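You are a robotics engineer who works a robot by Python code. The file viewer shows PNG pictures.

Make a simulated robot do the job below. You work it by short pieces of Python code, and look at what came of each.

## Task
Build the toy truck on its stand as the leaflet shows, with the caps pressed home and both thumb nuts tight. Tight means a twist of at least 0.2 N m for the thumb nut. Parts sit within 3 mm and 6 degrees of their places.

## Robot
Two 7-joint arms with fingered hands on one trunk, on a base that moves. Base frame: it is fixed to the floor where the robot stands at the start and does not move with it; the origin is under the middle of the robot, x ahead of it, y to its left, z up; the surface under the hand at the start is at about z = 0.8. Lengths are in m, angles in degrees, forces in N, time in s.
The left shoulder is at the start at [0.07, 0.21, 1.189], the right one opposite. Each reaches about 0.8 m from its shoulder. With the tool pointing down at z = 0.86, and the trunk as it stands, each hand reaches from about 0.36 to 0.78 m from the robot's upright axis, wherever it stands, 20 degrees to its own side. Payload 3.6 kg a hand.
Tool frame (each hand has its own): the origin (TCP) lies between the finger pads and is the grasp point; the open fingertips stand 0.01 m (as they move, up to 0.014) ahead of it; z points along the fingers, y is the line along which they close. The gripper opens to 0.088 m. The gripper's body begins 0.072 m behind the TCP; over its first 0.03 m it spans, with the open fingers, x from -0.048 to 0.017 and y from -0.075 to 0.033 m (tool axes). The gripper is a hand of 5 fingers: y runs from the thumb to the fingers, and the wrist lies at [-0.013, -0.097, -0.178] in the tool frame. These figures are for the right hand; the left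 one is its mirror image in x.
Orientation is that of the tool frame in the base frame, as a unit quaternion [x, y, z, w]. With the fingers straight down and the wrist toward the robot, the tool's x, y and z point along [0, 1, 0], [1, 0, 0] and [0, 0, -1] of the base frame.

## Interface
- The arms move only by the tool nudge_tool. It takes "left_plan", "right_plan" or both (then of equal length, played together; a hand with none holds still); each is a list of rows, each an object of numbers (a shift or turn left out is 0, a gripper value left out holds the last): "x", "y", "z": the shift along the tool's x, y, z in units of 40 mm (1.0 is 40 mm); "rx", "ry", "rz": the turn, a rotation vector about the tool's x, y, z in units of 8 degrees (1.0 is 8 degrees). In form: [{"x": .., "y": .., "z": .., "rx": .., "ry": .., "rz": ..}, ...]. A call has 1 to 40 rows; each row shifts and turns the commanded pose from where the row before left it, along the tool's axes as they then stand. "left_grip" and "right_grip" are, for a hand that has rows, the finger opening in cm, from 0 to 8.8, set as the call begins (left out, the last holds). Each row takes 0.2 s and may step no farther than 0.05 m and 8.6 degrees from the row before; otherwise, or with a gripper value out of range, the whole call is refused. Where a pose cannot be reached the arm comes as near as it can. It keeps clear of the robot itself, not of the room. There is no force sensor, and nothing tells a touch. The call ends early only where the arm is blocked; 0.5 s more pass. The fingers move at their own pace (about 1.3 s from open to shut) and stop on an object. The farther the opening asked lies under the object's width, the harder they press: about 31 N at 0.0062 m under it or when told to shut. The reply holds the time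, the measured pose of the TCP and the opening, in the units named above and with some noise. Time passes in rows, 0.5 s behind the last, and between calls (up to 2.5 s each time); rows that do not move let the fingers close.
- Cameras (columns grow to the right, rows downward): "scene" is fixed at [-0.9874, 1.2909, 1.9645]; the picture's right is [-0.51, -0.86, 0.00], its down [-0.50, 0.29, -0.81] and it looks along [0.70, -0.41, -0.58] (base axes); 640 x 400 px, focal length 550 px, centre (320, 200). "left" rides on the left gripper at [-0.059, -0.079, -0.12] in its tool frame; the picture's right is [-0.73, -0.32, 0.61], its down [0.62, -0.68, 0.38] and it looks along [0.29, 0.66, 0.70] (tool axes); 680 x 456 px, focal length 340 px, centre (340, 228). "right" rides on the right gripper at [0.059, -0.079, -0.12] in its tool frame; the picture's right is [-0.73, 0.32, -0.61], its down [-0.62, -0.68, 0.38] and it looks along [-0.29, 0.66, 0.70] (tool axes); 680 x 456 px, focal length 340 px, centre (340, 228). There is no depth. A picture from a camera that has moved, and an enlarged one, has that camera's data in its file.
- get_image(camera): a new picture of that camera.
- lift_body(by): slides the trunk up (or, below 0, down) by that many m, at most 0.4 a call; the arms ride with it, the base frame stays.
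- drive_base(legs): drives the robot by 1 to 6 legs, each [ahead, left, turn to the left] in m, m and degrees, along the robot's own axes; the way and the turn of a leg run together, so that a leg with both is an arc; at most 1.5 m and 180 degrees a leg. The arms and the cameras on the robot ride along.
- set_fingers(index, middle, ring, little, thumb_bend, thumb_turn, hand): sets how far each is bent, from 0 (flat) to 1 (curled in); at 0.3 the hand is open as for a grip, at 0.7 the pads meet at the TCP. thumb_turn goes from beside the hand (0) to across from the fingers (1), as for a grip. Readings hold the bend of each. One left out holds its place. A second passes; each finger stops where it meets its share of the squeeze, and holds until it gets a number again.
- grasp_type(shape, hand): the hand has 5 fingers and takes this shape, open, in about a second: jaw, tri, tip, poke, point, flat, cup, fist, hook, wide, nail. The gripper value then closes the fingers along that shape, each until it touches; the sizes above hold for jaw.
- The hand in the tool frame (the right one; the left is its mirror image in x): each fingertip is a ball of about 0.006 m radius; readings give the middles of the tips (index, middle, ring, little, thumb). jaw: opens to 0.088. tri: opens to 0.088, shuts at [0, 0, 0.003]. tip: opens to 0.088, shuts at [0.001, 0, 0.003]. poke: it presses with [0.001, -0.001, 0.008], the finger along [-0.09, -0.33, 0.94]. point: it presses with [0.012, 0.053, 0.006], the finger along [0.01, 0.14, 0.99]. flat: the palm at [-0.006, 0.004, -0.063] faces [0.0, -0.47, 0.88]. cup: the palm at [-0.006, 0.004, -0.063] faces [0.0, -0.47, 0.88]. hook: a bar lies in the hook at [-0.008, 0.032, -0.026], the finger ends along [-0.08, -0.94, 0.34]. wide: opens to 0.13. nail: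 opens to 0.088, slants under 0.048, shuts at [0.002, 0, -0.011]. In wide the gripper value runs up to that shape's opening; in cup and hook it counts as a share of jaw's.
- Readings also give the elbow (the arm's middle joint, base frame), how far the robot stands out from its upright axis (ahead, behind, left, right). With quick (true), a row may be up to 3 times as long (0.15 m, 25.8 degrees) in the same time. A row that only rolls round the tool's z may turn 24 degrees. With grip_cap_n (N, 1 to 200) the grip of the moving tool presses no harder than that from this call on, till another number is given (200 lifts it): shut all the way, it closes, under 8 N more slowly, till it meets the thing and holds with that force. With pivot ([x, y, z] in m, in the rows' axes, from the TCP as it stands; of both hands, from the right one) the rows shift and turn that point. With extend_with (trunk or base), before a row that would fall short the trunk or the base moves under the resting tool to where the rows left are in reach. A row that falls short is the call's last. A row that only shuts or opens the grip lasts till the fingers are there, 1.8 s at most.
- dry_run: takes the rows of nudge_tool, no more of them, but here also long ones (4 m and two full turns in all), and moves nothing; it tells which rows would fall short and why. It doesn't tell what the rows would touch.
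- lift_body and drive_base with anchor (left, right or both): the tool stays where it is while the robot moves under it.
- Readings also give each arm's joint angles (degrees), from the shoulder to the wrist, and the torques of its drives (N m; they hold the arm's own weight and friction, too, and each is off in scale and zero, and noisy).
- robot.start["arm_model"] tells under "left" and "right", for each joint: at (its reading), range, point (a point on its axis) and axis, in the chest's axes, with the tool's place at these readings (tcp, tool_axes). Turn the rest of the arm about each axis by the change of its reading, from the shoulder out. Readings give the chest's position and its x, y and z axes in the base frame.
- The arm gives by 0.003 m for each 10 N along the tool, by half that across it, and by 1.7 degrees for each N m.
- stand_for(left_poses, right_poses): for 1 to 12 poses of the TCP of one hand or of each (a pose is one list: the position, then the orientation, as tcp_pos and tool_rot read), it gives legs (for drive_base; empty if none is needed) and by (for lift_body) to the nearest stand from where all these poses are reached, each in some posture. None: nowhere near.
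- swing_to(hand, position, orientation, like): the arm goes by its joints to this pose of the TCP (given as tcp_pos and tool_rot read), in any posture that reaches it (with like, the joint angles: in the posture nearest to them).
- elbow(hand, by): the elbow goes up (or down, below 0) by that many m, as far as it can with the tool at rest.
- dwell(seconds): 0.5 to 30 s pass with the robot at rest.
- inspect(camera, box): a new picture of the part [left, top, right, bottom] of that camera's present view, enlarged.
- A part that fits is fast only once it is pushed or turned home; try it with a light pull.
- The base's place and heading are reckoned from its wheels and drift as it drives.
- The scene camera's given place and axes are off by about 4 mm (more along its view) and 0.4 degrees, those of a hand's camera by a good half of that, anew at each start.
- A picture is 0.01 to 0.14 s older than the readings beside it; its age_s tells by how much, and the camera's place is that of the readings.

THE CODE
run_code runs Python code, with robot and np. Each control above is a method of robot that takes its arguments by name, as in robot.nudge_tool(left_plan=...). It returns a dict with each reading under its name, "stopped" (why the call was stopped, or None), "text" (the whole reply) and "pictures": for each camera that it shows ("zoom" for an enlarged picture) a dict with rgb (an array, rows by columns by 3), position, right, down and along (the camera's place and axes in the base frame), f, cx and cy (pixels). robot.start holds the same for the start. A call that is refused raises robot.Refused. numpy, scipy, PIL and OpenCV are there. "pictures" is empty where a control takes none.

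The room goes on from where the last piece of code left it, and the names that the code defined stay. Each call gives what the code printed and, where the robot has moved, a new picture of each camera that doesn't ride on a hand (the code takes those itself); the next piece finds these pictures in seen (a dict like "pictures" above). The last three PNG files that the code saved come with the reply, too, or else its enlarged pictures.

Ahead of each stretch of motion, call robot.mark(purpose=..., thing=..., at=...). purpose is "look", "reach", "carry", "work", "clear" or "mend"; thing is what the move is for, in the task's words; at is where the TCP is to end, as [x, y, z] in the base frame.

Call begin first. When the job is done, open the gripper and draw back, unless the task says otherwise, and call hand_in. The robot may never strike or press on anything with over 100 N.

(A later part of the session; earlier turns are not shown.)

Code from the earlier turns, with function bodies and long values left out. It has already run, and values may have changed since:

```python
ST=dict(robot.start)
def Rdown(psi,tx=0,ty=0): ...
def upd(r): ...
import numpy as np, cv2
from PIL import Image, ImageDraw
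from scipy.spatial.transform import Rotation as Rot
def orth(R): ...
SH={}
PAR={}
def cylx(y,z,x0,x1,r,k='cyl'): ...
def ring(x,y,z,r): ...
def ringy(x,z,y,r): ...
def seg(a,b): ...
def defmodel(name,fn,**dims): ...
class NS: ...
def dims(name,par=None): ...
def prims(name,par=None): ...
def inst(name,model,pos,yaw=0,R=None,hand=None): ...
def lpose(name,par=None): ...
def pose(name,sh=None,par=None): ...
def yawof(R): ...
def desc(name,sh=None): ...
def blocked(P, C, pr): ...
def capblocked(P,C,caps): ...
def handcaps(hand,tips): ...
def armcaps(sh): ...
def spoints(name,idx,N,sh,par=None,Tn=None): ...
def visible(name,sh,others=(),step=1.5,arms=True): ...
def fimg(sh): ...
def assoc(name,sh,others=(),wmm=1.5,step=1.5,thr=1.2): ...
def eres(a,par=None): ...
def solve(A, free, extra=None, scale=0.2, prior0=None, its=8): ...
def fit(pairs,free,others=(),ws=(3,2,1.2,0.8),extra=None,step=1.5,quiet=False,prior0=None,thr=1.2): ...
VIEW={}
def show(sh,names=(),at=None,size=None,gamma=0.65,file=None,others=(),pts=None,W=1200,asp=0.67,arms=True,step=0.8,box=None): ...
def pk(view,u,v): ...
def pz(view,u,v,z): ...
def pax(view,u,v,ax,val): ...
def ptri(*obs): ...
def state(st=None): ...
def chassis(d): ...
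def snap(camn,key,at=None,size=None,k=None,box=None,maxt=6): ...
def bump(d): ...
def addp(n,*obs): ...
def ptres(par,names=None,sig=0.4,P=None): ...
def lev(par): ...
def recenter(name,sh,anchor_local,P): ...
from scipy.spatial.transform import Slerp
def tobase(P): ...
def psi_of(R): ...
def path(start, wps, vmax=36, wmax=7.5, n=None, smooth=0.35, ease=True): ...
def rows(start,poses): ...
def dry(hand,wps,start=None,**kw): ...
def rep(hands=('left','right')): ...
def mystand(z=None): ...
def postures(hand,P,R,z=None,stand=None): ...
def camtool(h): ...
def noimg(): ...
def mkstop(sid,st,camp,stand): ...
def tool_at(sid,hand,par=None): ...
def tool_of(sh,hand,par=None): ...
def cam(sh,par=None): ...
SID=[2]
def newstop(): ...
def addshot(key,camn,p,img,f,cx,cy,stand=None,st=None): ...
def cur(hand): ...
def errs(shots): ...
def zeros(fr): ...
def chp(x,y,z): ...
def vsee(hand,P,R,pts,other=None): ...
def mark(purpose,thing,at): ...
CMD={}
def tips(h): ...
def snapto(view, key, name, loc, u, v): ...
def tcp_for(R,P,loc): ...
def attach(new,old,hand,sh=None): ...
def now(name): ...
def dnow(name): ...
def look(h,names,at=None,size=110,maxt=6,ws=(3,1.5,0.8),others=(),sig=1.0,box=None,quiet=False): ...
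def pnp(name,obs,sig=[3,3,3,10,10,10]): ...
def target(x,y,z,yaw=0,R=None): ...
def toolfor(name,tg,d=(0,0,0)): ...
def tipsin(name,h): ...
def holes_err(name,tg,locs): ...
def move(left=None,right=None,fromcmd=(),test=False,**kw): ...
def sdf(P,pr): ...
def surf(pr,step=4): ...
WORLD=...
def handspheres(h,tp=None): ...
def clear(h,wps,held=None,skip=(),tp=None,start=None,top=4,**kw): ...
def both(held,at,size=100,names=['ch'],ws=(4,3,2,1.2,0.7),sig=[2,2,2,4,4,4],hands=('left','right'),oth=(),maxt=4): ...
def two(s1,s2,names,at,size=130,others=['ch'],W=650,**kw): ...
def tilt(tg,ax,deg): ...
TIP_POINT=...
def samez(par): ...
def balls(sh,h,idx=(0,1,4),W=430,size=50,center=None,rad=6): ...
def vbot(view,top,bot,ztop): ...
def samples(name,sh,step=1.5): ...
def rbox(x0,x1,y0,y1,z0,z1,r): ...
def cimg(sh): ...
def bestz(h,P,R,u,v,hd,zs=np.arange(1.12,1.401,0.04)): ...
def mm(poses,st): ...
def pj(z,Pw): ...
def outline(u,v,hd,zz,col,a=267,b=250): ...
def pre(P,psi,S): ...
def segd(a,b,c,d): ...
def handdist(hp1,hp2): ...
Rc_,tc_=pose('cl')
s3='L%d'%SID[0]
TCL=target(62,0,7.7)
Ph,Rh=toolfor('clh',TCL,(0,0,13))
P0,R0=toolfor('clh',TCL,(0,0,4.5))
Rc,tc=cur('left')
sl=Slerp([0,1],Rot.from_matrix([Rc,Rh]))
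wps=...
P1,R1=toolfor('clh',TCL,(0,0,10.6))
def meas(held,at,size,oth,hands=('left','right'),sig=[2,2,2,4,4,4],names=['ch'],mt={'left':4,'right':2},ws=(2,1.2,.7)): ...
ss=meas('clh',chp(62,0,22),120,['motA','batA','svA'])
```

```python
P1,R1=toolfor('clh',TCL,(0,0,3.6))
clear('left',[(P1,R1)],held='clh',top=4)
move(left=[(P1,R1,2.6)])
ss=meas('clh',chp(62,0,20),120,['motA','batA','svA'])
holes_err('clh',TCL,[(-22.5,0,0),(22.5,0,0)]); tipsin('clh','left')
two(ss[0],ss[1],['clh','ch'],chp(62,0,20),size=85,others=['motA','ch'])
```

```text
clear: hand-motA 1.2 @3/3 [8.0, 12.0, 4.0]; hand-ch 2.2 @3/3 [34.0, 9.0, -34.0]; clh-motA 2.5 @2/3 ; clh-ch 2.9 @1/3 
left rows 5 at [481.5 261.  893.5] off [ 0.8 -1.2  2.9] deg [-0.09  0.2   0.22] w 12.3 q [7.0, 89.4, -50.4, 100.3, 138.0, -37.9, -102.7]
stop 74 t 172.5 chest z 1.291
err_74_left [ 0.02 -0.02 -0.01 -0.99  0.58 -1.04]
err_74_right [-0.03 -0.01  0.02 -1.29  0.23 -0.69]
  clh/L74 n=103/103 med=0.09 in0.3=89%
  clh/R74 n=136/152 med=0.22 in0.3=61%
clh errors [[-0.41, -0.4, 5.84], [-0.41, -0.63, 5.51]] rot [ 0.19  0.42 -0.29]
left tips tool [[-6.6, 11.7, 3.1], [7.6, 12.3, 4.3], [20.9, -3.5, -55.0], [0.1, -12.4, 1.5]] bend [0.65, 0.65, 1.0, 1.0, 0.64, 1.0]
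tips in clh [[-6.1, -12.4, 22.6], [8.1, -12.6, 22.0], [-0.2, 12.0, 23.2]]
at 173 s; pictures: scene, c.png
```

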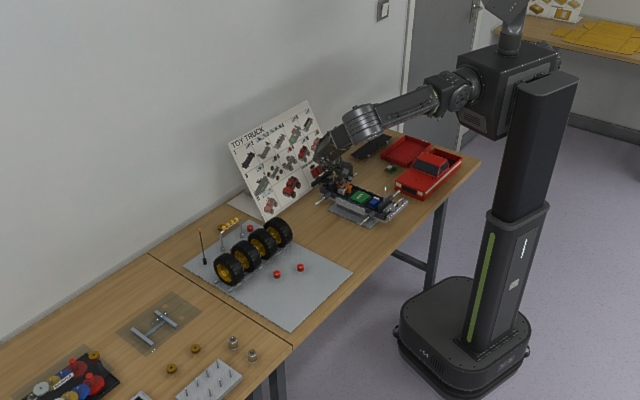

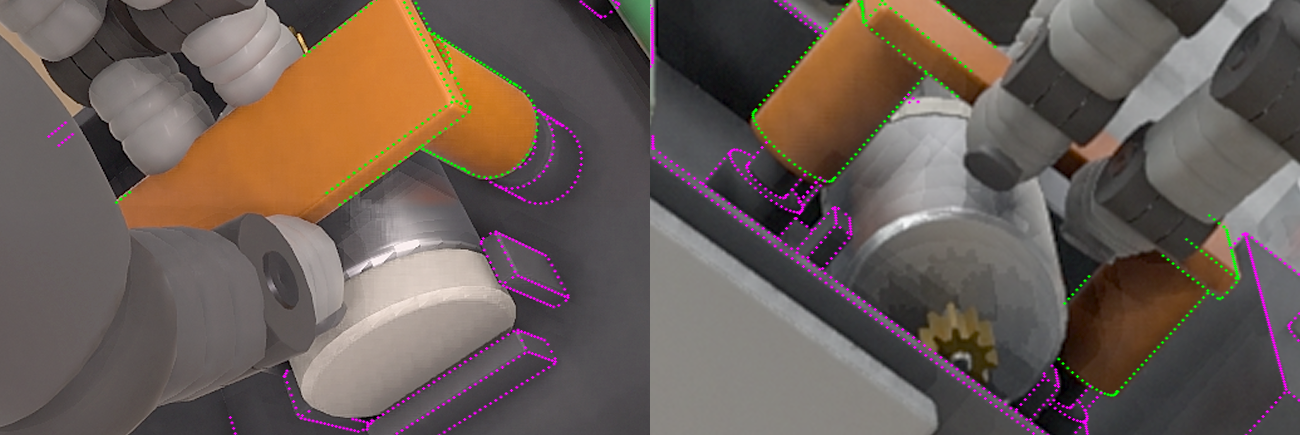

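```python
Rn,tn=now('clh'); inst('clA','clamp3',tn,R=Rn); WORLD.append('clA')
Rl,tl=cur('left'); mark('clear','orange clamp',tl+[0,40,45])
move(left=[],lg=24,n=0)
print(TIP_POINT)
Rp=Rdown(-90); tip=np.array([-12,54.5,-1.])
def ptool(P,R,tip=tip): return tcp_for(R,np.array(P)+[0,0,6],tip)
Pm=ptool(chp(62,0,31.4),Rp); print(Pm, tl)
wl=[(tl+[0,0,22],Rl),(Pm+[0,0,36],Rp)]
clear('left',wl)
move(left=wl,fromcmd=['left'])
upd(robot.grasp_type(shape='point',hand='left')); newstop(); tp=tips('left'); print(tp[0]-chp(62,0,31.4))
ss=meas('clA',chp(62,0,20),120,['motA','batA','svA'])
holes_err('clA',TCL,[(-22.5,0,0),(22.5,0,0)]); print(tips('left')[0]-chp(62,0,31.4))
for x in (62,39.5,84.5): clear('left',[(ptool(chp(x,0,31.4),Rp),Rp)],start=(Rp,ptool(chp(x,0,45),Rp)),skip=['clA','motA'])
two(ss[0],ss[1],['clA','ch'],chp(62,0,30),size=120,others=['motA','ch'])
```

```text
left rows 1 at [480.8 260.2 892.3] off [ 0.3 -1.3 -0.2] deg [0.21 0.07 0.05] w 25.5 q [7.0, 89.4, -50.4, 100.5, 137.7, -37.7, -102.4]
stop 75 t 174.2 chest z 1.2892
[[-0.012   0.0545 -0.001 ]
 [ 0.0083 -0.0061 -0.048 ]
 [ 0.0208 -0.0084 -0.051 ]
 [ 0.0318 -0.0094 -0.051 ]
 [-0.0148  0.026  -0.022 ]]
[492.7835 316.9788 890.0959] [480.5183 261.576  892.4123]
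clear: hand-clA 4.2 @1/12 [8.0, 17.0, 4.0]; hand-ch 5.6 @1/12 [34.0, 9.0, -34.0]; hand-motA 6.5 @1/12 [1.0, -21.0, 2.0]; hand-batA 40.0 @1/12 [-7.0, 18.0, 3.0]
left rows 4 at [494.9 316.5 925.5] off [ 2.2 -0.5 -0.6] deg [-0.19  0.07  0.65] w 23.2 q [8.4, 94.4, -49.3, 94.2, 142.3, -48.3, -106.2]
stop 76 t 175.9 chest z 1.2907
left tips tool [[-11.9, 54.6, -0.4], [8.3, -5.8, -43.7], [20.5, -8.8, -45.9], [-16.1, 29.0, -23.8]] bend [0.27, 0.96, 0.95, 0.95, 0.99, 0.56]
[ 1.6625 -0.2843 41.2491]
err_77_left [ 0.   -0.04 -0.1  -1.05 -0.29 -1.04]
err_77_right [ 0.04  0.09 -0.07 -1.09  0.23 -1.26]
  clA/L77 n=97/206 med=0.16 in0.3=75%
  clA/R77 n=107/222 med=0.14 in0.3=71%
clA errors [[0.01, 1.72, 5.24], [0.0, 0.71, 5.39]] rot [ 1.54 -0.22 -1.28]
left tips tool [[-11.9, 54.6, -0.4], [8.3, -5.8, -43.7], [20.5, -8.8, -45.9], [-16.1, 29.0, -23.8]] bend [0.27, 0.96, 0.95, 0.95, 0.99, 0.56]
[ 0.514  -0.5553 40.1953]
clear: hand-ch 20.6 @3/3 [21.0, 18.0, -24.0]; hand-rbA 36.6 @3/3 [21.0, 18.0, -24.0]; hand-batA 44.3 @3/3 [-12.0, 55.0, -0.0]; hand-table 84.0 @3/3 [-12.0, 55.0, -0.0]
clear: hand-ch 13.6 @3/3 [-12.0, 55.0, -0.0]; hand-batA 25.8 @3/3 [-12.0, 55.0, -0.0]; hand-rbA 50.2 @3/3 [34.0, 13.0, -32.0]; hand-table 84.0 @3/3 [-12.0, 55.0, -0.0]
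clear: hand-ch 7.6 @3/3 [-12.0, 55.0, -0.0]; hand-rbA 29.1 @3/3 [21.0, 18.0, -24.0]; hand-batA 65.2 @3/3 [-12.0, 55.0, -0.0]; hand-table 84.0 @3/3 [-12.0, 55.0, -0.0]
at 178 s; pictures: scene, c.png
```

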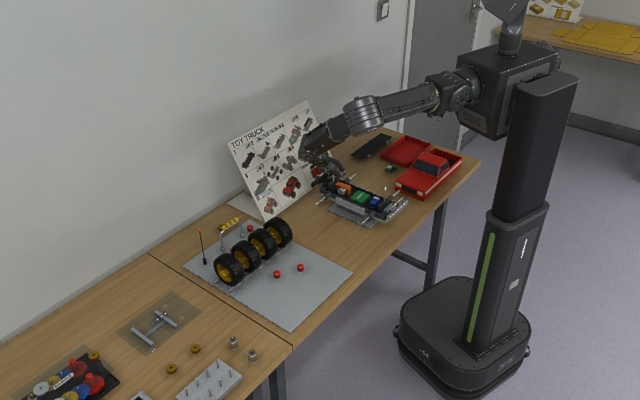

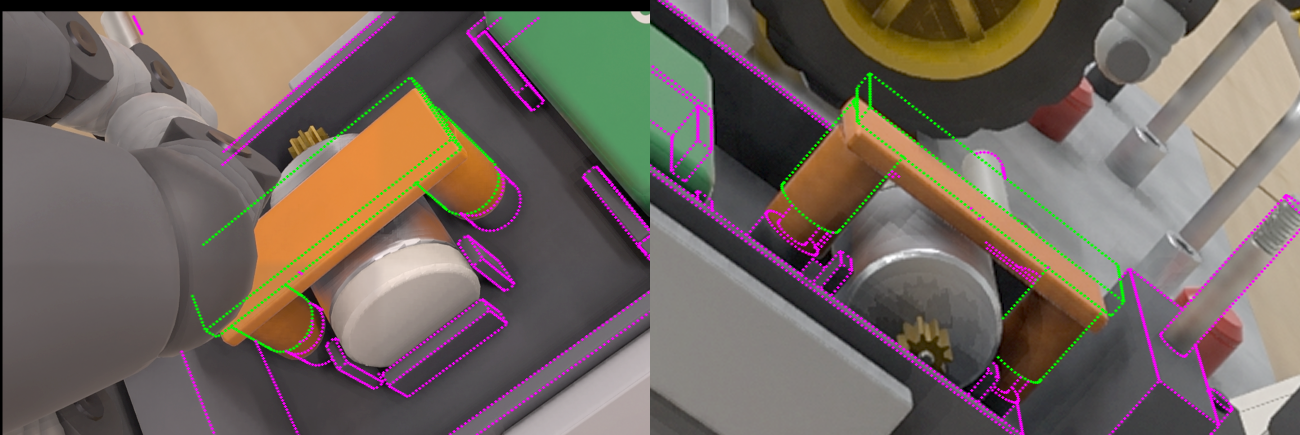

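```python
inst('clA','clamp3',TCL[1],R=TCL[0])
fit([('clA',s_) for s_ in ss],{'pose_clA':[2,2,2,4,4,4]},ws=(2,1.2,.7),others=['ch','motA']); holes_err('clA',TCL,[(-22.5,0,0),(22.5,0,0)])
tipL=np.array([-11.9,54.6,-0.6])
A=ptool(chp(84,0,31.4),Rp,tipL); B=ptool(chp(40,0,31.4),Rp,tipL)
mark('work','orange clamp',A)
move(left=[(A+[0,0,8],Rp),(A,Rp,10),(A+[0,0,-11],Rp,6)],hold=1); print(tips('left')[0]-chp(84,0,31.4), ST.get('left_joint torques') )
snap('right','Rp1',at=chp(62,0,25),size=120,maxt=1)
move(left=[(A+[0,0,9],Rp,14),(B+[0,0,9],Rp,25),(B,Rp,10),(B+[0,0,-11],Rp,6)],hold=1,fromcmd=['left']); print(tips('left')[0]-chp(40,0,31.4))
snap('right','Rp2',at=chp(62,0,25),size=120,maxt=1)
two('Rp1','Rp2',[],chp(62,0,30),size=110,others=[])
```

```text
clA/L77 n=194/212 med=0.08 in0.3=92%
  clA/R77 n=206/217 med=0.14 in0.3=74%
clA errors [[0.02, 0.28, 0.78], [0.02, 0.62, 0.65]] rot [0.3  0.16 0.44]
left rows 7 at [514.3 315.8 886.7] off [-0.4 -1.3  7.2] deg [-1.71  0.32  0.14] w 0.0 q [10.1, 83.2, -46.2, 82.7, 135.3, -54.5, -105.7]
stop 78 t 179.6 chest z 1.2898
left tips tool [[-11.5, 55.3, -0.4], [7.3, -6.3, -48.3], [20.7, -8.7, -52.9], [-14.5, 26.5, -22.2]] bend [0.27, 1.0, 1.0, 1.0, 0.99, 0.87]
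[ 0.1514 -1.9545  3.7075] [0.99, 6.43, 0.78, 1.01, -1.21, 0.46, -0.2]
left rows 9 at [470.6 315.5 888.1] off [-0.1 -1.6  8.6] deg [-1.95  0.26  0.24] w 0.0 q [4.1, 91.3, -51.1, 92.2, 146.3, -45.4, -114.0]
stop 79 t 181.8 chest z 1.2898
left tips tool [[-11.8, 53.9, -2.0], [7.3, -6.3, -48.3], [20.7, -8.7, -52.9], [-14.5, 26.5, -22.2]] bend [0.28, 1.0, 1.0, 1.0, 0.99, 0.87]
[ 0.2615 -0.8065  6.842 ]
at 182 s; pictures: scene, c.png
```

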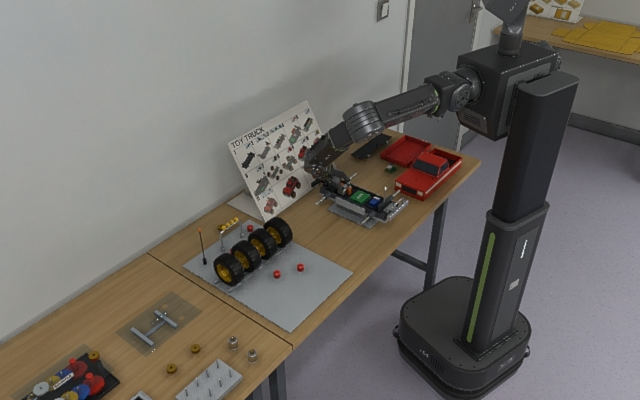

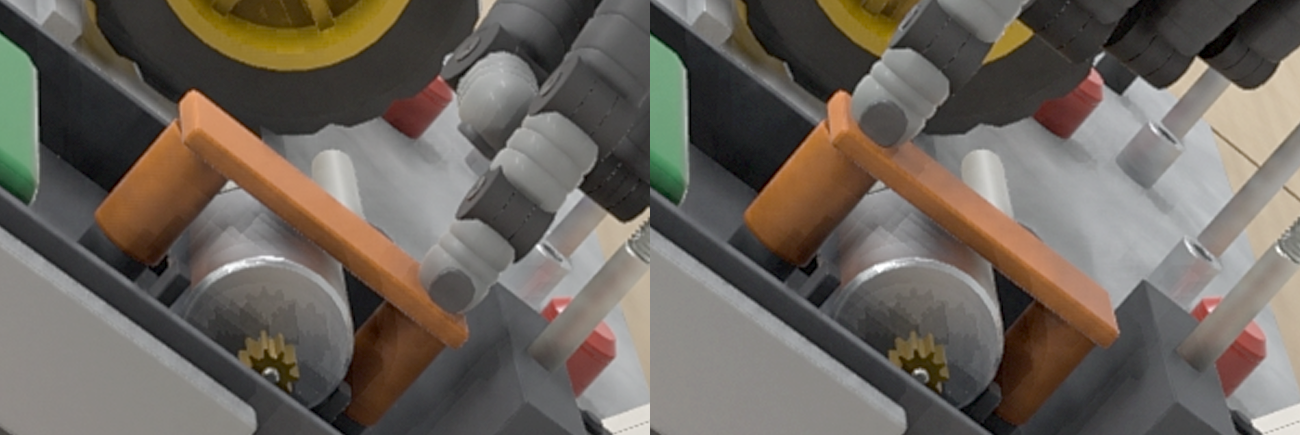

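```python
Rd,td=pose('deck'); print(desc('deck'),prims('deck'))
Rg=Rdown(0); Pg=tcp_for(Rg,td+[0,0,1],(0,0,2.2))
mark('reach','black deck',Pg)
wl=[(B+[0,0,25],Rp,22),(np.array([490,230,965.]),Rdown(-72)),(np.array([590,-60,920.]),Rdown(-15)),(Pg+[0,0,45],Rg)]
clear('left',wl,skip=['table','clA'],start=CMD['left'])
move(left=wl,fromcmd=['left'])
upd(robot.grasp_type(shape='tri',hand='left')); newstop()
sr='R%d'%SID[0]; look('right',['ch'],at=chp(62,0,25),size=120,others=['clA','motA','batA','svA'],quiet=True,maxt=2,sig=2)
fit([('clA',sr)],{'pose_clA':[1,.3,1,1,2,1]},ws=(1.2,.7),others=['ch','motA']); holes_err('clA',TCL,[(-22.5,0,0),(22.5,0,0)])
s='L%d'%SID[0]; snap('left',s,box=[0,0,680,456],maxt=9)
show(s,['deck'],box=[0,0,680,456],W=1300,file='c')
```

```text
deck: [ 623.84 -137.92  811.91]  rx 0.00 ry 0.00 yaw 90.00 [('box', array([0., 0., 1.]), array([115.8885,  28.9352,   1.    ]), array([[1., 0., 0.],
       [0., 1., 0.],
       [0., 0., 1.]])), ('ring', array([-105.0888,    0.    ,    2.    ]), array([3.7131, 3.7131, 0.    ]), array([[1., 0., 0.],
       [0., 1., 0.],
       [0., 0., 1.]])), ('cyl', array([-11.8482, -17.9708,   3.7783]), array([3.696 , 3.696 , 1.7783]), array([[1., 0., 0.],
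       [0., 1., 0.],
       [0., 0., 1.]])), ('cyl', array([-11.8482, -17.9708,   9.748 ]), array([1.7709, 1.7709, 4.1915]), array([[1., 0., 0.],
       [0., 1., 0.],
       [0., 0., 1.]])), ('ring', array([105.0888,   0.    ,   2.    ]), array([3.7131, 3.7131, 0.    ]), array([[1., 0., 0.],
       [0., 1., 0.],
       [0., 0., 1.]])), ('cyl', array([-11.8482,  17.9708,   3.7783]), array([3.696 , 3.696 , 1.7783]), array([[1., 0., 0.],
       [0., 1., 0.],
       [0., 0., 1.]])), ('cyl', array([-11.8482,  17.9708,   9.748 ]), array([1.7709, 1.7709, 4.1915]), array([[1., 0., 0.],
       [0., 1., 0.],
       [0., 0., 1.]]))]
clear: hand-ch 7.6 @1/54 [-12.0, 54.0, -2.0]; hand-motA 8.1 @1/54 [-12.0, 54.0, -2.0]; hand-batA 22.3 @1/54 [-12.0, 54.0, -2.0]; hand-deck 43.6 @54/54 [-12.0, 54.0, -2.0]
left rows 18 at [ 626.3 -139.1  860.4] off [ 2.5 -1.1  0.3] deg [ 0.12 -0.35  0.29] w 0.0 q [56.5, 15.2, -86.3, 73.2, 21.4, -71.4, 88.6]
stop 80 t 188.0 chest z 1.289
err_81_right [ 0.01  0.03 -0.02  0.02  0.87 -1.56]
  clA/R81 n=209/217 med=0.13 in0.3=74%
clA errors [[-0.28, 0.36, 0.83], [-0.28, 0.5, 0.78]] rot [0.38 0.06 0.18]
at 189 s; pictures: scene, c.png
```

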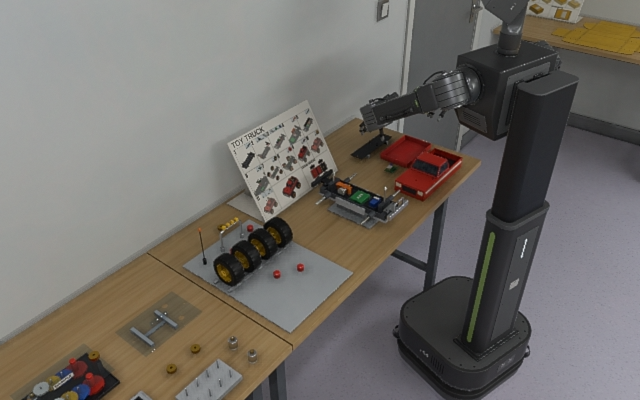

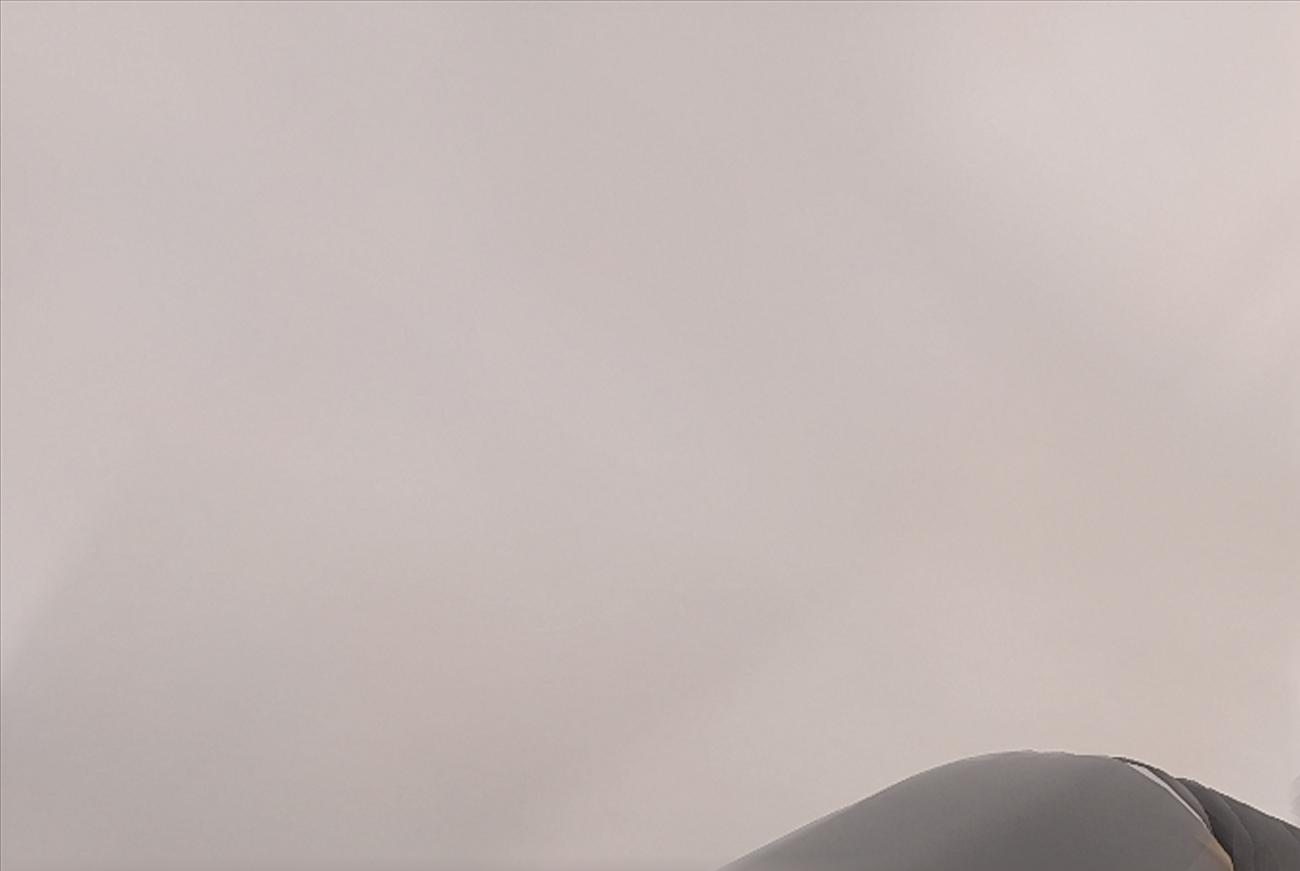

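```python
Hh,Ww=SH[s]['img'].shape[:2]; print(Hh,Ww)
show(s,['deck'],box=[0,0,Ww,Hh],W=1300,file='c')
```

```text
1140 1700
at 189 s; pictures: c.png
```

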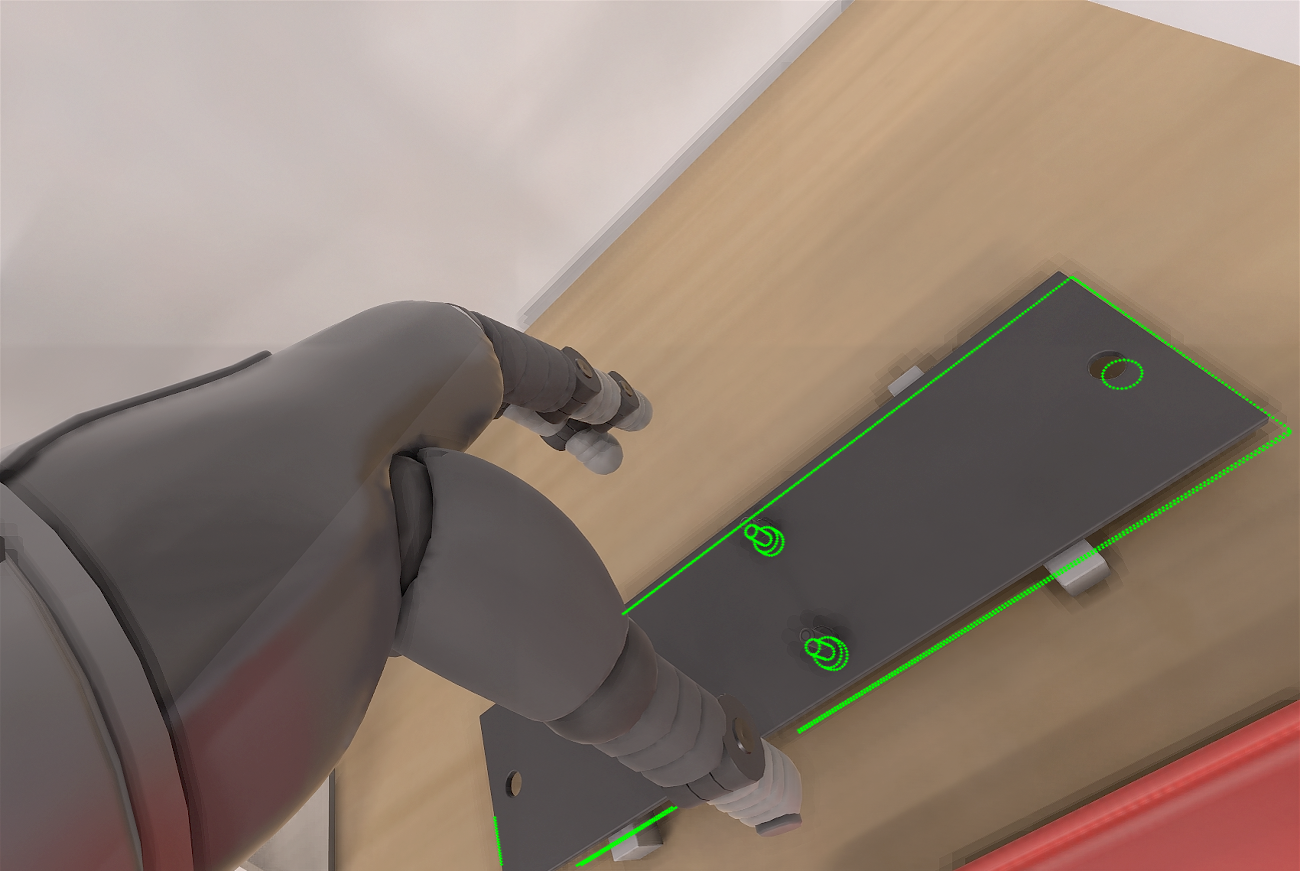

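```python
inst('dk','deck',td+[3.3,0.5,0],yaw=90)
print(vsee('right',cur('right')[1],cur('right')[0],[td,td+[0,-110,0],td+[0,110,0]],other=(cur('left')[1],cur('left')[0])))
fit([('dk',s)],{'pose_dk':[5,5,.3,.01,.01,2]},ws=(4,3,2,1.2,.8)); print(desc('dk'))
fit([('dk',s)],{'pose_dk':[5,5,3,.3,.3,2]},ws=(1.2,.8)); print(desc('dk'))
Rd,td=pose('dk')
snap('left',s+'a',at=td+Rd@[-95,0,2],size=70,maxt=4); snap('left',s+'b',at=td+Rd@[100,0,2],size=70,maxt=2); snap('left',s+'c',at=td+Rd@[-12,0,5],size=70,maxt=4)
ims=[show(s+k,['dk'],at=td+Rd@l,size=70,W=460,asp=1,file=False,step=1.5,arms=False) for k,l in (('a',[-98,0,2]),('c',[-12,0,5]),('b',[100,0,2]))]
h=min(len(i) for i in ims); Image.fromarray(np.hstack([i[:h] for i in ims])).save('c.png')
```

```text
[(351, 419, 435, 'ok'), (385, 546, 398, 'X'), (330, 341, 494, 'X')]
  dk/L81 n=516/517 med=0.06 in0.3=93%
dk: [ 626.95 -137.57  811.7 ]  rx 0.00 ry -0.00 yaw 90.42
  dk/L81 n=517/518 med=0.07 in0.3=94%
dk: [ 626.95 -137.58  811.7 ]  rx 0.08 ry -0.01 yaw 90.43
at 189 s; pictures: c.png
```

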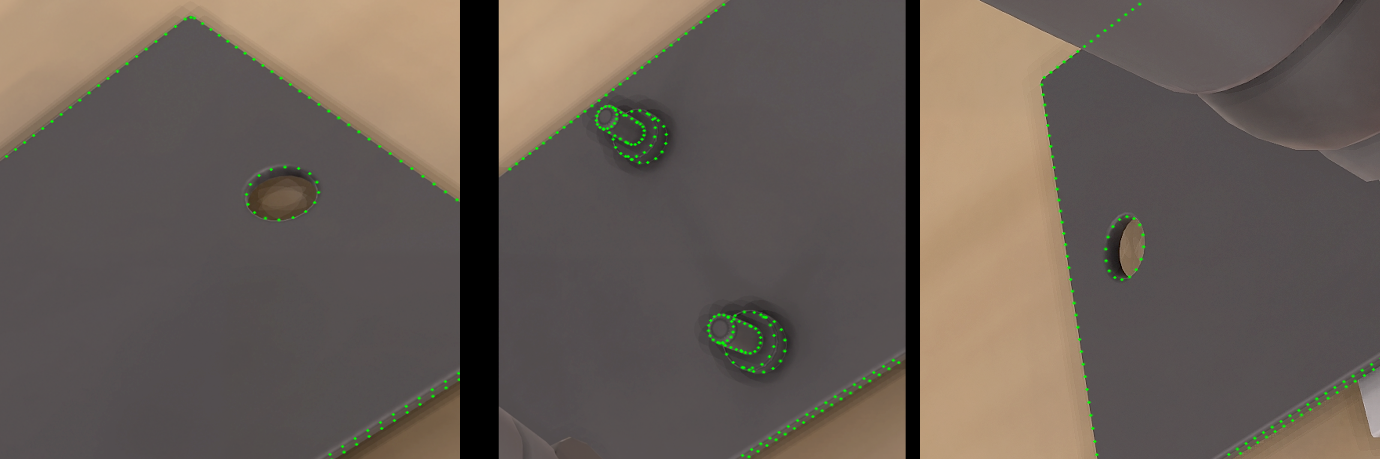

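```python
fr={'stand2':[4,4,.6]}
prs=[('ch','L72'),('ch','L73'),('ch','L77'),('ch','R67'),('ch','R81')]
for n_,k in prs: fr['err_%s_%s'%(k[1:],'left' if k[0]=='L' else 'right')]=[.12,.12,.12,.8,.8,.8]
fit(prs,fr,ws=(1.5,.8),others=['ch','clA','motA','batA','svA','clh'],quiet=True)
print(PAR['stand2'],{k:PAR[k].round(2).tolist() for k in fr})
fit([('dk',s)],{'pose_dk':[5,5,3,.3,.3,2]},ws=(4,3,2,1.2,.8)); print(desc('dk'))
Rd,td=pose('dk'); psi_d=np.degrees(np.arctan2(-Rd[1,1],-Rd[0,1])); Rg=Rdown(psi_d); Pg=tcp_for(Rg,td+[0,0,1.1],(0,0,2.0)); print(psi_d,Pg)
WORLD.remove('deck')
move(left=[(Pg+[0,0,12],Rg,20),(Pg,Rg,10)],lg=70)
s2='L%d'%SID[0]; snap('left',s2,box=[200,100,680,456],maxt=9)
fit([('dk',s2)],{'err_%d_left'%SID[0]:[.2,.2,.2,1.5,1.5,1.5]},ws=(2,1.2,.8)); print(PAR['err_%d_left'%SID[0]]); tipsin('dk','left')
show(s2,['dk'],at=td,size=140,W=900,file='c')
```

```text
[-0.6715  4.6725  0.4506] {'stand2': [-0.67, 4.67, 0.45], 'err_72_left': [0.01, -0.0, 0.06, -1.38, 1.34, 0.07], 'err_73_left': [0.02, 0.02, 0.17, -1.81, 0.3, 0.49], 'err_77_left': [0.03, -0.13, -0.32, -1.08, -0.38, -0.92], 'err_67_right': [-0.01, 0.01, 0.09, 0.75, 0.14, -0.06], 'err_81_right': [0.04, 0.1, -0.1, -0.6, 0.91, -1.79]}
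  dk/L81 n=516/517 med=0.07 in0.3=93%
dk: [ 626.27 -137.8   811.71]  rx 0.11 ry -0.00 yaw 90.32
0.3233451278991201 [ 626.2676 -137.7976  814.8109]
left rows 5 at [ 625.  -136.9  813.9] off [-1.2  0.9 -0.9] deg [ 0.01  0.18 -0.07] w 69.8 q [53.4, 12.0, -88.2, 63.9, 19.4, -64.1, 89.9]
stop 82 t 190.6 chest z 1.2895
  dk/L82 n=459/462 med=0.07 in0.3=96%
[ 0.0267  0.1053 -0.0354 -0.5261 -0.3504 -0.3866]
left tips tool [[-7.0, 37.7, 3.4], [6.9, 38.4, 3.0], [21.3, -5.9, -47.8], [-0.8, -36.9, 2.7]] bend [0.4, 0.4, 0.95, 0.97, 0.38, 0.99]
tips in dk [[-6.5, -35.9, -1.7], [7.4, -36.7, -1.3], [-0.2, 38.7, -0.8]]
at 191 s; pictures: scene, c.png
```

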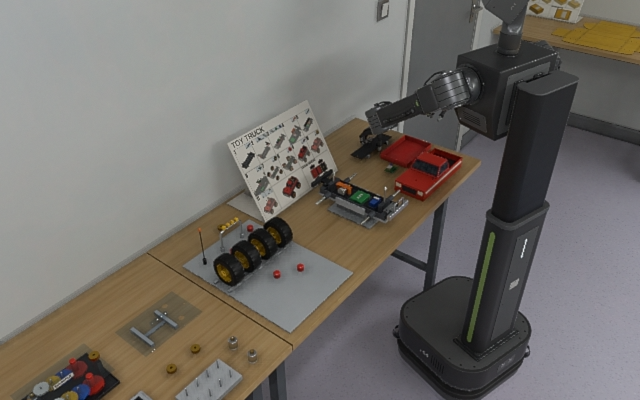

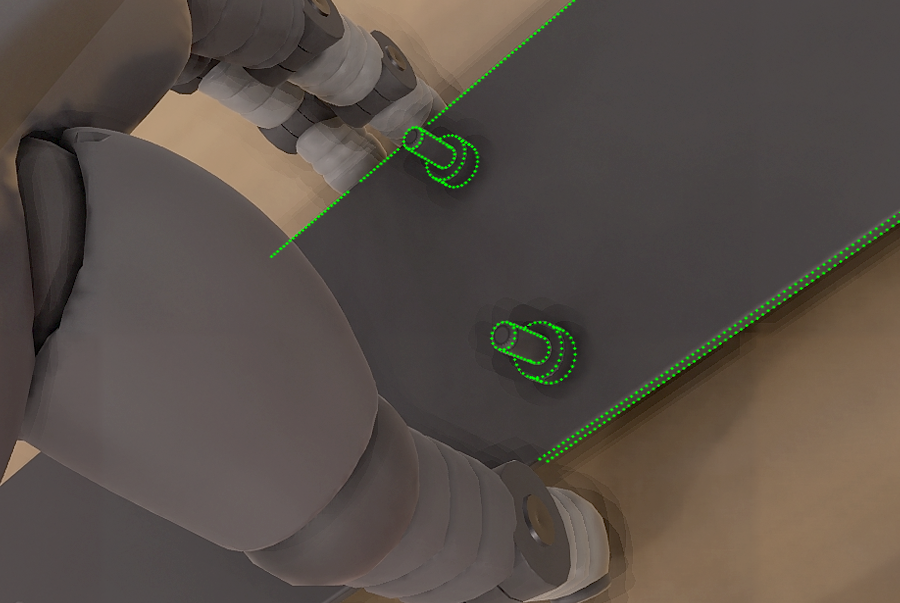

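```python
move(left=[],lg=0,cap=18,n=0)
attach('dkh','dk','left')
s3='L%d'%SID[0]; snap('left',s3,box=[200,100,680,456],maxt=9)
fit([('dkh',s3)],{'pose_dkh':[2,2,2,3,3,3]},ws=(3,2,1.2,.8)); print(dnow('dkh')); tipsin('dkh','left')
TDK=target(0,0,33.5)
Ph,Rh=toolfor('dkh',TDK,(0,0,66)); P0,R0=toolfor('dkh',TDK)
Rc,tc=cur('left'); sl=Slerp([0,1],Rot.from_matrix([Rc,Rh]))
wps=[(tc+[0,0,30],Rc,18),(tc+[-30,40,130],sl(0.1).as_matrix()),(np.array([490,80,985.]),sl(0.6).as_matrix()),(Ph+[0,-25,22],Rh),(Ph,Rh,14)]
clear('left',wps,held='dkh',skip=['table'],top=6); clear('left',[(P0,R0)],held='dkh',start=(Rh,Ph),top=6)
move(left=wps+[(P0,R0)],test=True,wmax=6)
ps=path(cur('left'),wps,wmax=6); Rl,tl=lpose('dkh'); Q=surf(prims('deck'))@Rl.T+tl; C2,r2=handspheres('right'); Rr_,tr_=cur('right'); C2=C2@Rr_.T+tr_
print('deck to right hand',min((np.linalg.norm((Q@R.T+t)[::7,None]-C2[None],axis=2)-r2).min() for R,t in ps))
show(s3,['dkh'],at=td,size=140,W=800,file='c')
```

```text
left rows 1 at [ 625.1 -136.8  813.9] off [0.6 0.5 0.4] deg [-0.02 -0.12  0.04] w 43.6 q [53.4, 12.1, -88.2, 63.9, 19.4, -64.1, 90.0]
stop 83 t 192.1 chest z 1.2895
  dkh/L83 n=308/432 med=0.22 in0.3=64%
dkh: [ 628.39 -138.18  812.15] rx -1.21 ry 1.39 yaw 88.18
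left tips tool [[-7.1, 30.4, 3.8], [6.7, 25.5, 2.6], [21.4, -5.6, -48.6], [-0.4, -28.0, 2.3]] bend [0.48, 0.54, 0.97, 0.98, 0.51, 1.0]
tips in dkh [[-4.7, -27.2, -2.8], [8.9, -21.9, -1.1], [-0.1, 31.3, 0.2]]
clear: dkh-ch 5.7 @60/60 ; dkh-fbA 54.6 @60/60 ; hand-clA 65.9 @60/60 [7.0, 26.0, 3.0]; dkh-clA 67.3 @60/60 ; dkh-svA 70.5 @60/60 ; dkh-motA 72.0 @60/60 
clear: dkh-ch -1.7 @2/6 ; dkh-clA 1.3 @6/6 ; dkh-svA 4.5 @6/6 ; dkh-motA 6.0 @6/6 ; dkh-fbA 10.5 @6/6 ; dkh-rbA 10.6 @6/6 
n=24 every row is in reach
deck to right hand 98.66133537791885
at 192 s; pictures: scene, c.png
```

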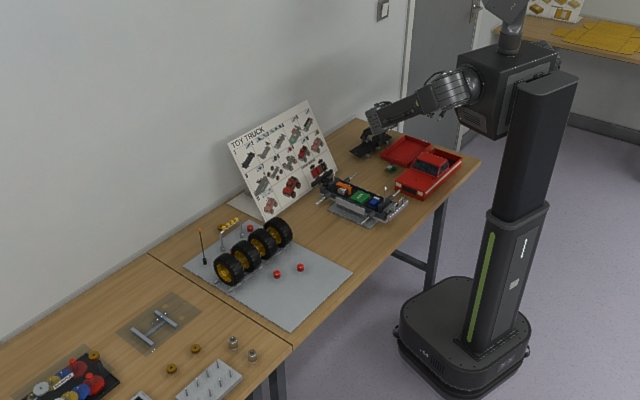

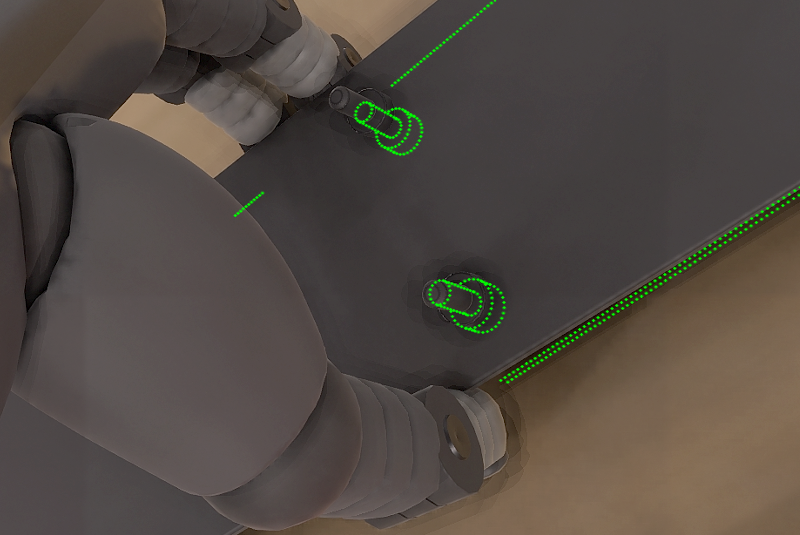

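```python
snap('left',s3,box=[0,0,680,456],maxt=9); Hh,Ww=SH[s3]['img'].shape[:2]
show(s3,['dkh'],box=[Ww*0.3,Hh*0.25,Ww,Hh],W=1300,file='c',step=2)
sr='R%d'%SID[0]; snap('right',sr,at=td,size=150,maxt=2); show(sr,['dkh'],at=td,size=200,W=900,file='d',step=3)
```

```text
at 192 s; pictures: c.png, d.png
```

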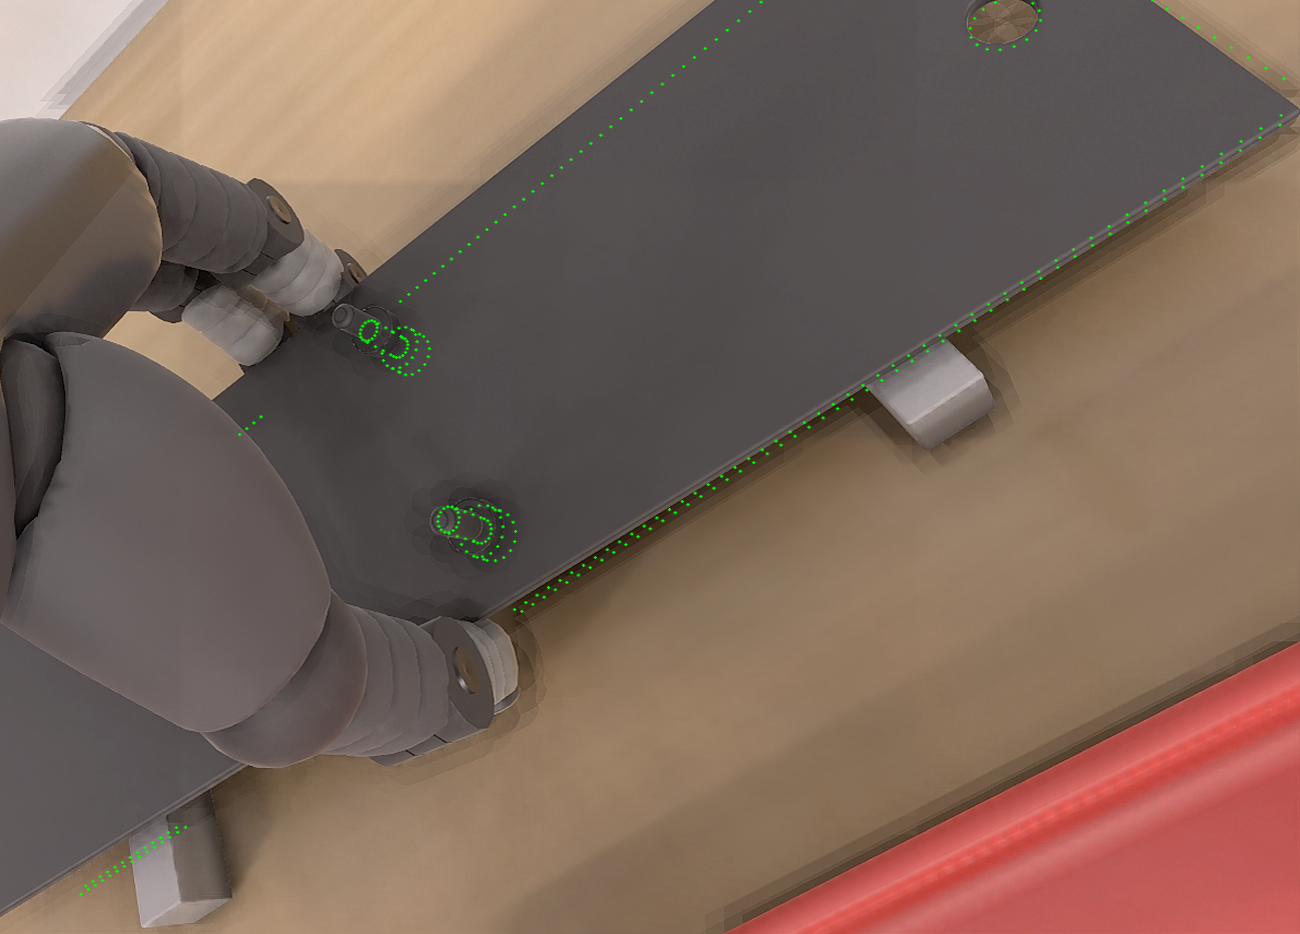

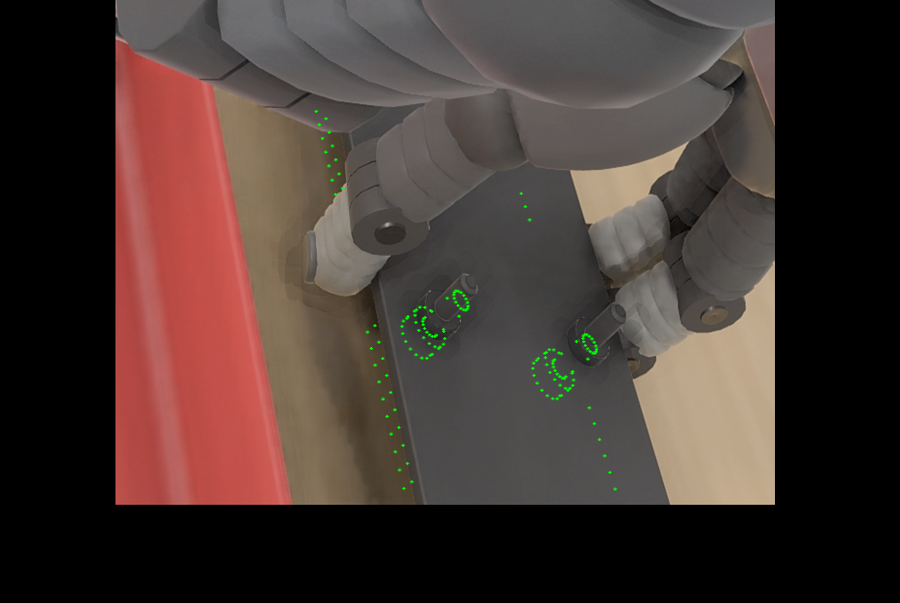

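```python
pnp('dkh',[(s3,343,316,(-11.85,-17.97,13.9)),(s3,444,518,(-11.85,17.97,13.9)),(s3,1002,17,(-105,0,2)),(s3,1298,112,(-115.9,28.9,2)),(sr,469,283,(-11.85,17.97,13.9)),(sr,619,312,(-11.85,-17.97,13.9))],sig=[10,10,10,20,20,20])
print(dnow('dkh'))
fit([('dkh',s3)],{'pose_dkh':[10,10,10,20,20,20]},ws=(2,1.2,.8)); print(dnow('dkh')); tipsin('dkh','left'); print(lpose('dkh'))
show(s3,['dkh'],box=[0,Hh*0.15,Ww,Hh],W=1300,file='c',step=2)
```

```text
Traceback (most recent call last):
  File "code132", line 1, in <module>
    pnp('dkh',[(s3,343,316,(-11.85,-17.97,13.9)),(s3,444,518,(-11.85,17.97,13.9)),(s3,1002,17,(-105,0,2)),(s3,1298,112,(-115.9,28.9,2)),(sr,469,283,(-11.85,17.97,13.9)),(sr,619,312,(-11.85,-17.97,13.9))],sig=[10,10,10,20,20,20])
    ~~~^^^^^^^^^^^^^^^^^^^^^^^^^^^^^^^^^^^^^^^^^^^^^^^^^^^^^^^^^^^^^^^^^^^^^^^^^^^^^^^^^^^^^^^^^^^^^^^^^^^^^^^^^^^^^^^^^^^^^^^^^^^^^^^^^^^^^^^^^^^^^^^^^^^^^^^^^^^^^^^^^^^^^^^^^^^^^^^^^^^^^^^^^^^^^^^^^^^^^^^^^^^^^^^^^^^^^^^^^^^^^
  File "code49", line 3, in pnp
    O=[(pk(v,u,w),np.array(l,float)) for v,u,w,l in obs]
        ~~^^^^^^^
KeyError: 'L83'
at 192 s; pictures: none, as the robot has not moved
```

```python
print([k for k in VIEW][-8:], VIEW.get('c'), VIEW.get('d'))
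pnp('dkh',[('c',343,316,(-11.85,-17.97,13.9)),('c',444,518,(-11.85,17.97,13.9)),('c',1002,17,(-105,0,2)),('c',1298,112,(-115.9,28.9,2)),('d',469,283,(-11.85,17.97,13.9)),('d',619,312,(-11.85,-17.97,13.9))],sig=[10,10,10,20,20,20])
print(dnow('dkh'))
fit([('dkh',s3)],{'pose_dkh':[10,10,10,20,20,20]},ws=(2,1.2,.8)); print(dnow('dkh')); tipsin('dkh','left'); print(lpose('dkh'))
show(s3,['dkh'],box=[0,Hh*0.15,Ww,Hh],W=1300,file='c',step=2)
```

```text
['L77', 'R77', 'Rp1', 'Rp2', 'L81a', 'L81c', 'L81b', 'd'] ('L83', 510.0, 285.0, 1.0924369747899159) ('R83', np.float64(-118.89970986090725), np.float64(375.00911677963813), np.float64(0.9724190979891849))
pnp rms 0.37
dkh: [ 627.56 -138.07  820.68] rx -10.00 ry -2.66 yaw 88.98
  dkh/L83 n=415/415 med=0.06 in0.3=91%
dkh: [ 629.11 -138.13  818.63] rx -10.16 ry -1.10 yaw 87.90
left tips tool [[-7.1, 30.4, 3.8], [6.7, 25.5, 2.6], [21.4, -5.6, -48.6], [-0.4, -28.0, 2.3]] bend [0.48, 0.54, 0.97, 0.98, 0.51, 1.0]
tips in dkh [[-4.8, -24.7, -13.0], [8.8, -19.5, -11.1], [-0.5, 32.7, -1.1]]
(array([[ 0.999 ,  0.0438, -0.0114],
       [ 0.0411, -0.9828, -0.1799],
       [-0.0191,  0.1792, -0.9836]]), array([-1.3547,  3.9961, -4.7016]))
at 192 s; pictures: c.png
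```

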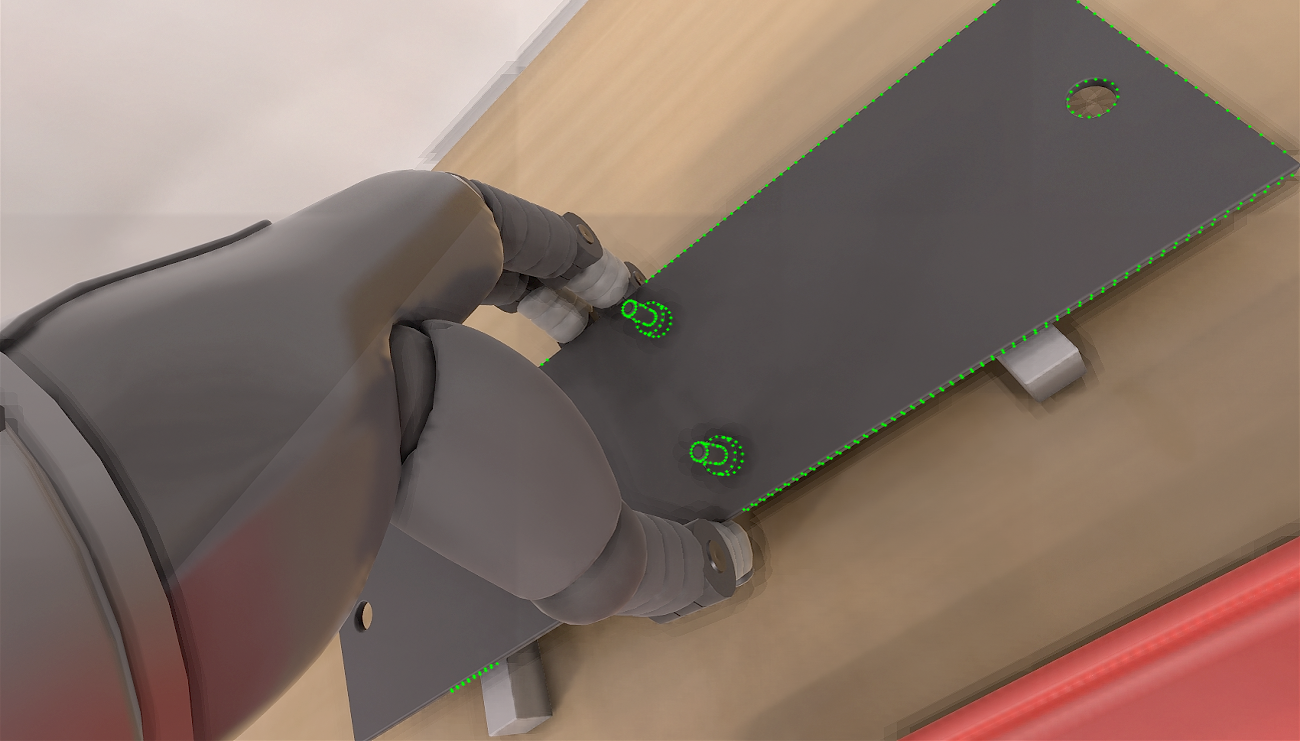

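```python
Ph,Rh=toolfor('dkh',TDK,(0,0,66)); P0,R0=toolfor('dkh',TDK); print(Ph,psi_of(Rh),Rh[:,2])
Rc,tc=cur('left'); sl=Slerp([0,1],Rot.from_matrix([Rc,Rh]))
wps=[(tc+[0,0,30],Rc,15),(tc+[-30,40,130],sl(0.1).as_matrix(),30),(np.array([490,80,975.]),sl(0.6).as_matrix(),30),(Ph+[0,-25,20],Rh,30),(Ph,Rh,14)]
clear('left',wps,held='dkh',skip=['table'],top=6)
for dz in (12,9,6,3): clear('left',[],start=(R0,P0+[0,0,dz]),top=3)
print(prims('bat')[0], desc('batA'))
move(left=wps+[(P0+[0,0,8],R0)],test=True,wmax=6); print(postures('left',Ph,Rh))
```

```text
[419.883  267.3116 949.2748] -87.60985978337752 [-0.0191  0.1793 -0.9836]
clear: dkh-ch 5.7 @69/69 ; dkh-fbA 54.6 @69/69 ; hand-clA 56.3 @69/69 [7.0, 26.0, 3.0]; hand-batA 66.5 @69/69 [-7.0, 30.0, 4.0]; hand-ch 66.8 @69/69 [-7.0, 30.0, 4.0]; dkh-clA 67.3 @69/69 
clear: hand-batA 12.5 @1/1 [-7.0, 30.0, 4.0]; hand-ch 18.1 @1/1 [-7.0, 30.0, 4.0]; hand-clA 21.3 @1/1 [7.0, 26.0, 3.0]
clear: hand-batA 9.5 @1/1 [-7.0, 30.0, 4.0]; hand-ch 16.1 @1/1 [-7.0, 30.0, 4.0]; hand-clA 20.9 @1/1 [22.0, 19.0, -23.0]
clear: hand-batA 6.5 @1/1 [-7.0, 30.0, 4.0]; hand-ch 13.4 @1/1 [-7.0, 30.0, 4.0]; hand-clA 18.3 @1/1 [22.0, 19.0, -23.0]
clear: hand-batA 3.5 @1/1 [-7.0, 30.0, 4.0]; hand-ch 10.5 @1/1 [-7.0, 30.0, 4.0]; hand-clA 15.7 @1/1 [22.0, 19.0, -23.0]
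('rbox3.5', array([0. , 0. , 7.2]), array([24.8 , 28.95,  7.2 ]), array([[1., 0., 0.],
       [0., 1., 0.],
       [0., 0., 1.]])) batA: [412.25 262.8  854.27]  rx 0.32 ry -0.89 yaw 0.93
n=25 every row is in reach
m6 q[106, 8, 132, 123, -89, -70, 166] el[417, 253, 1353]
      m11 q[-54, 61, 37, 123, 89, -69, -63] el[27, 466, 1193]
      m4 q[165, 65, 140, 123, 144, -20, -96] el[173, 474, 1394]
      m1 q[147, 52, 146, 123, -159, -18, -147] el[236, 442, 1424]
      m12 q[110, 12, 135, 123, 88, 64, -14] el[408, 271, 1370]
      m11 q[-54, 61, 37, 123, -91, 69, 117] el[27, 466, 1193]
      m4 q[165, 65, 140, 123, -36, 20, 84] el[173, 474, 1394]
      m21 q[-6, 111, -45, 123, 131, -24, -85] el[152, 482, 1380]
      m10 q[-37, 132, -34, 123, -143, -20, -162] el[258, 428, 1429]
      m21 q[-28, 123, -35, 123, 1, 17, 51] el[215, 454, 1416]
at 192 s; pictures: scene
```

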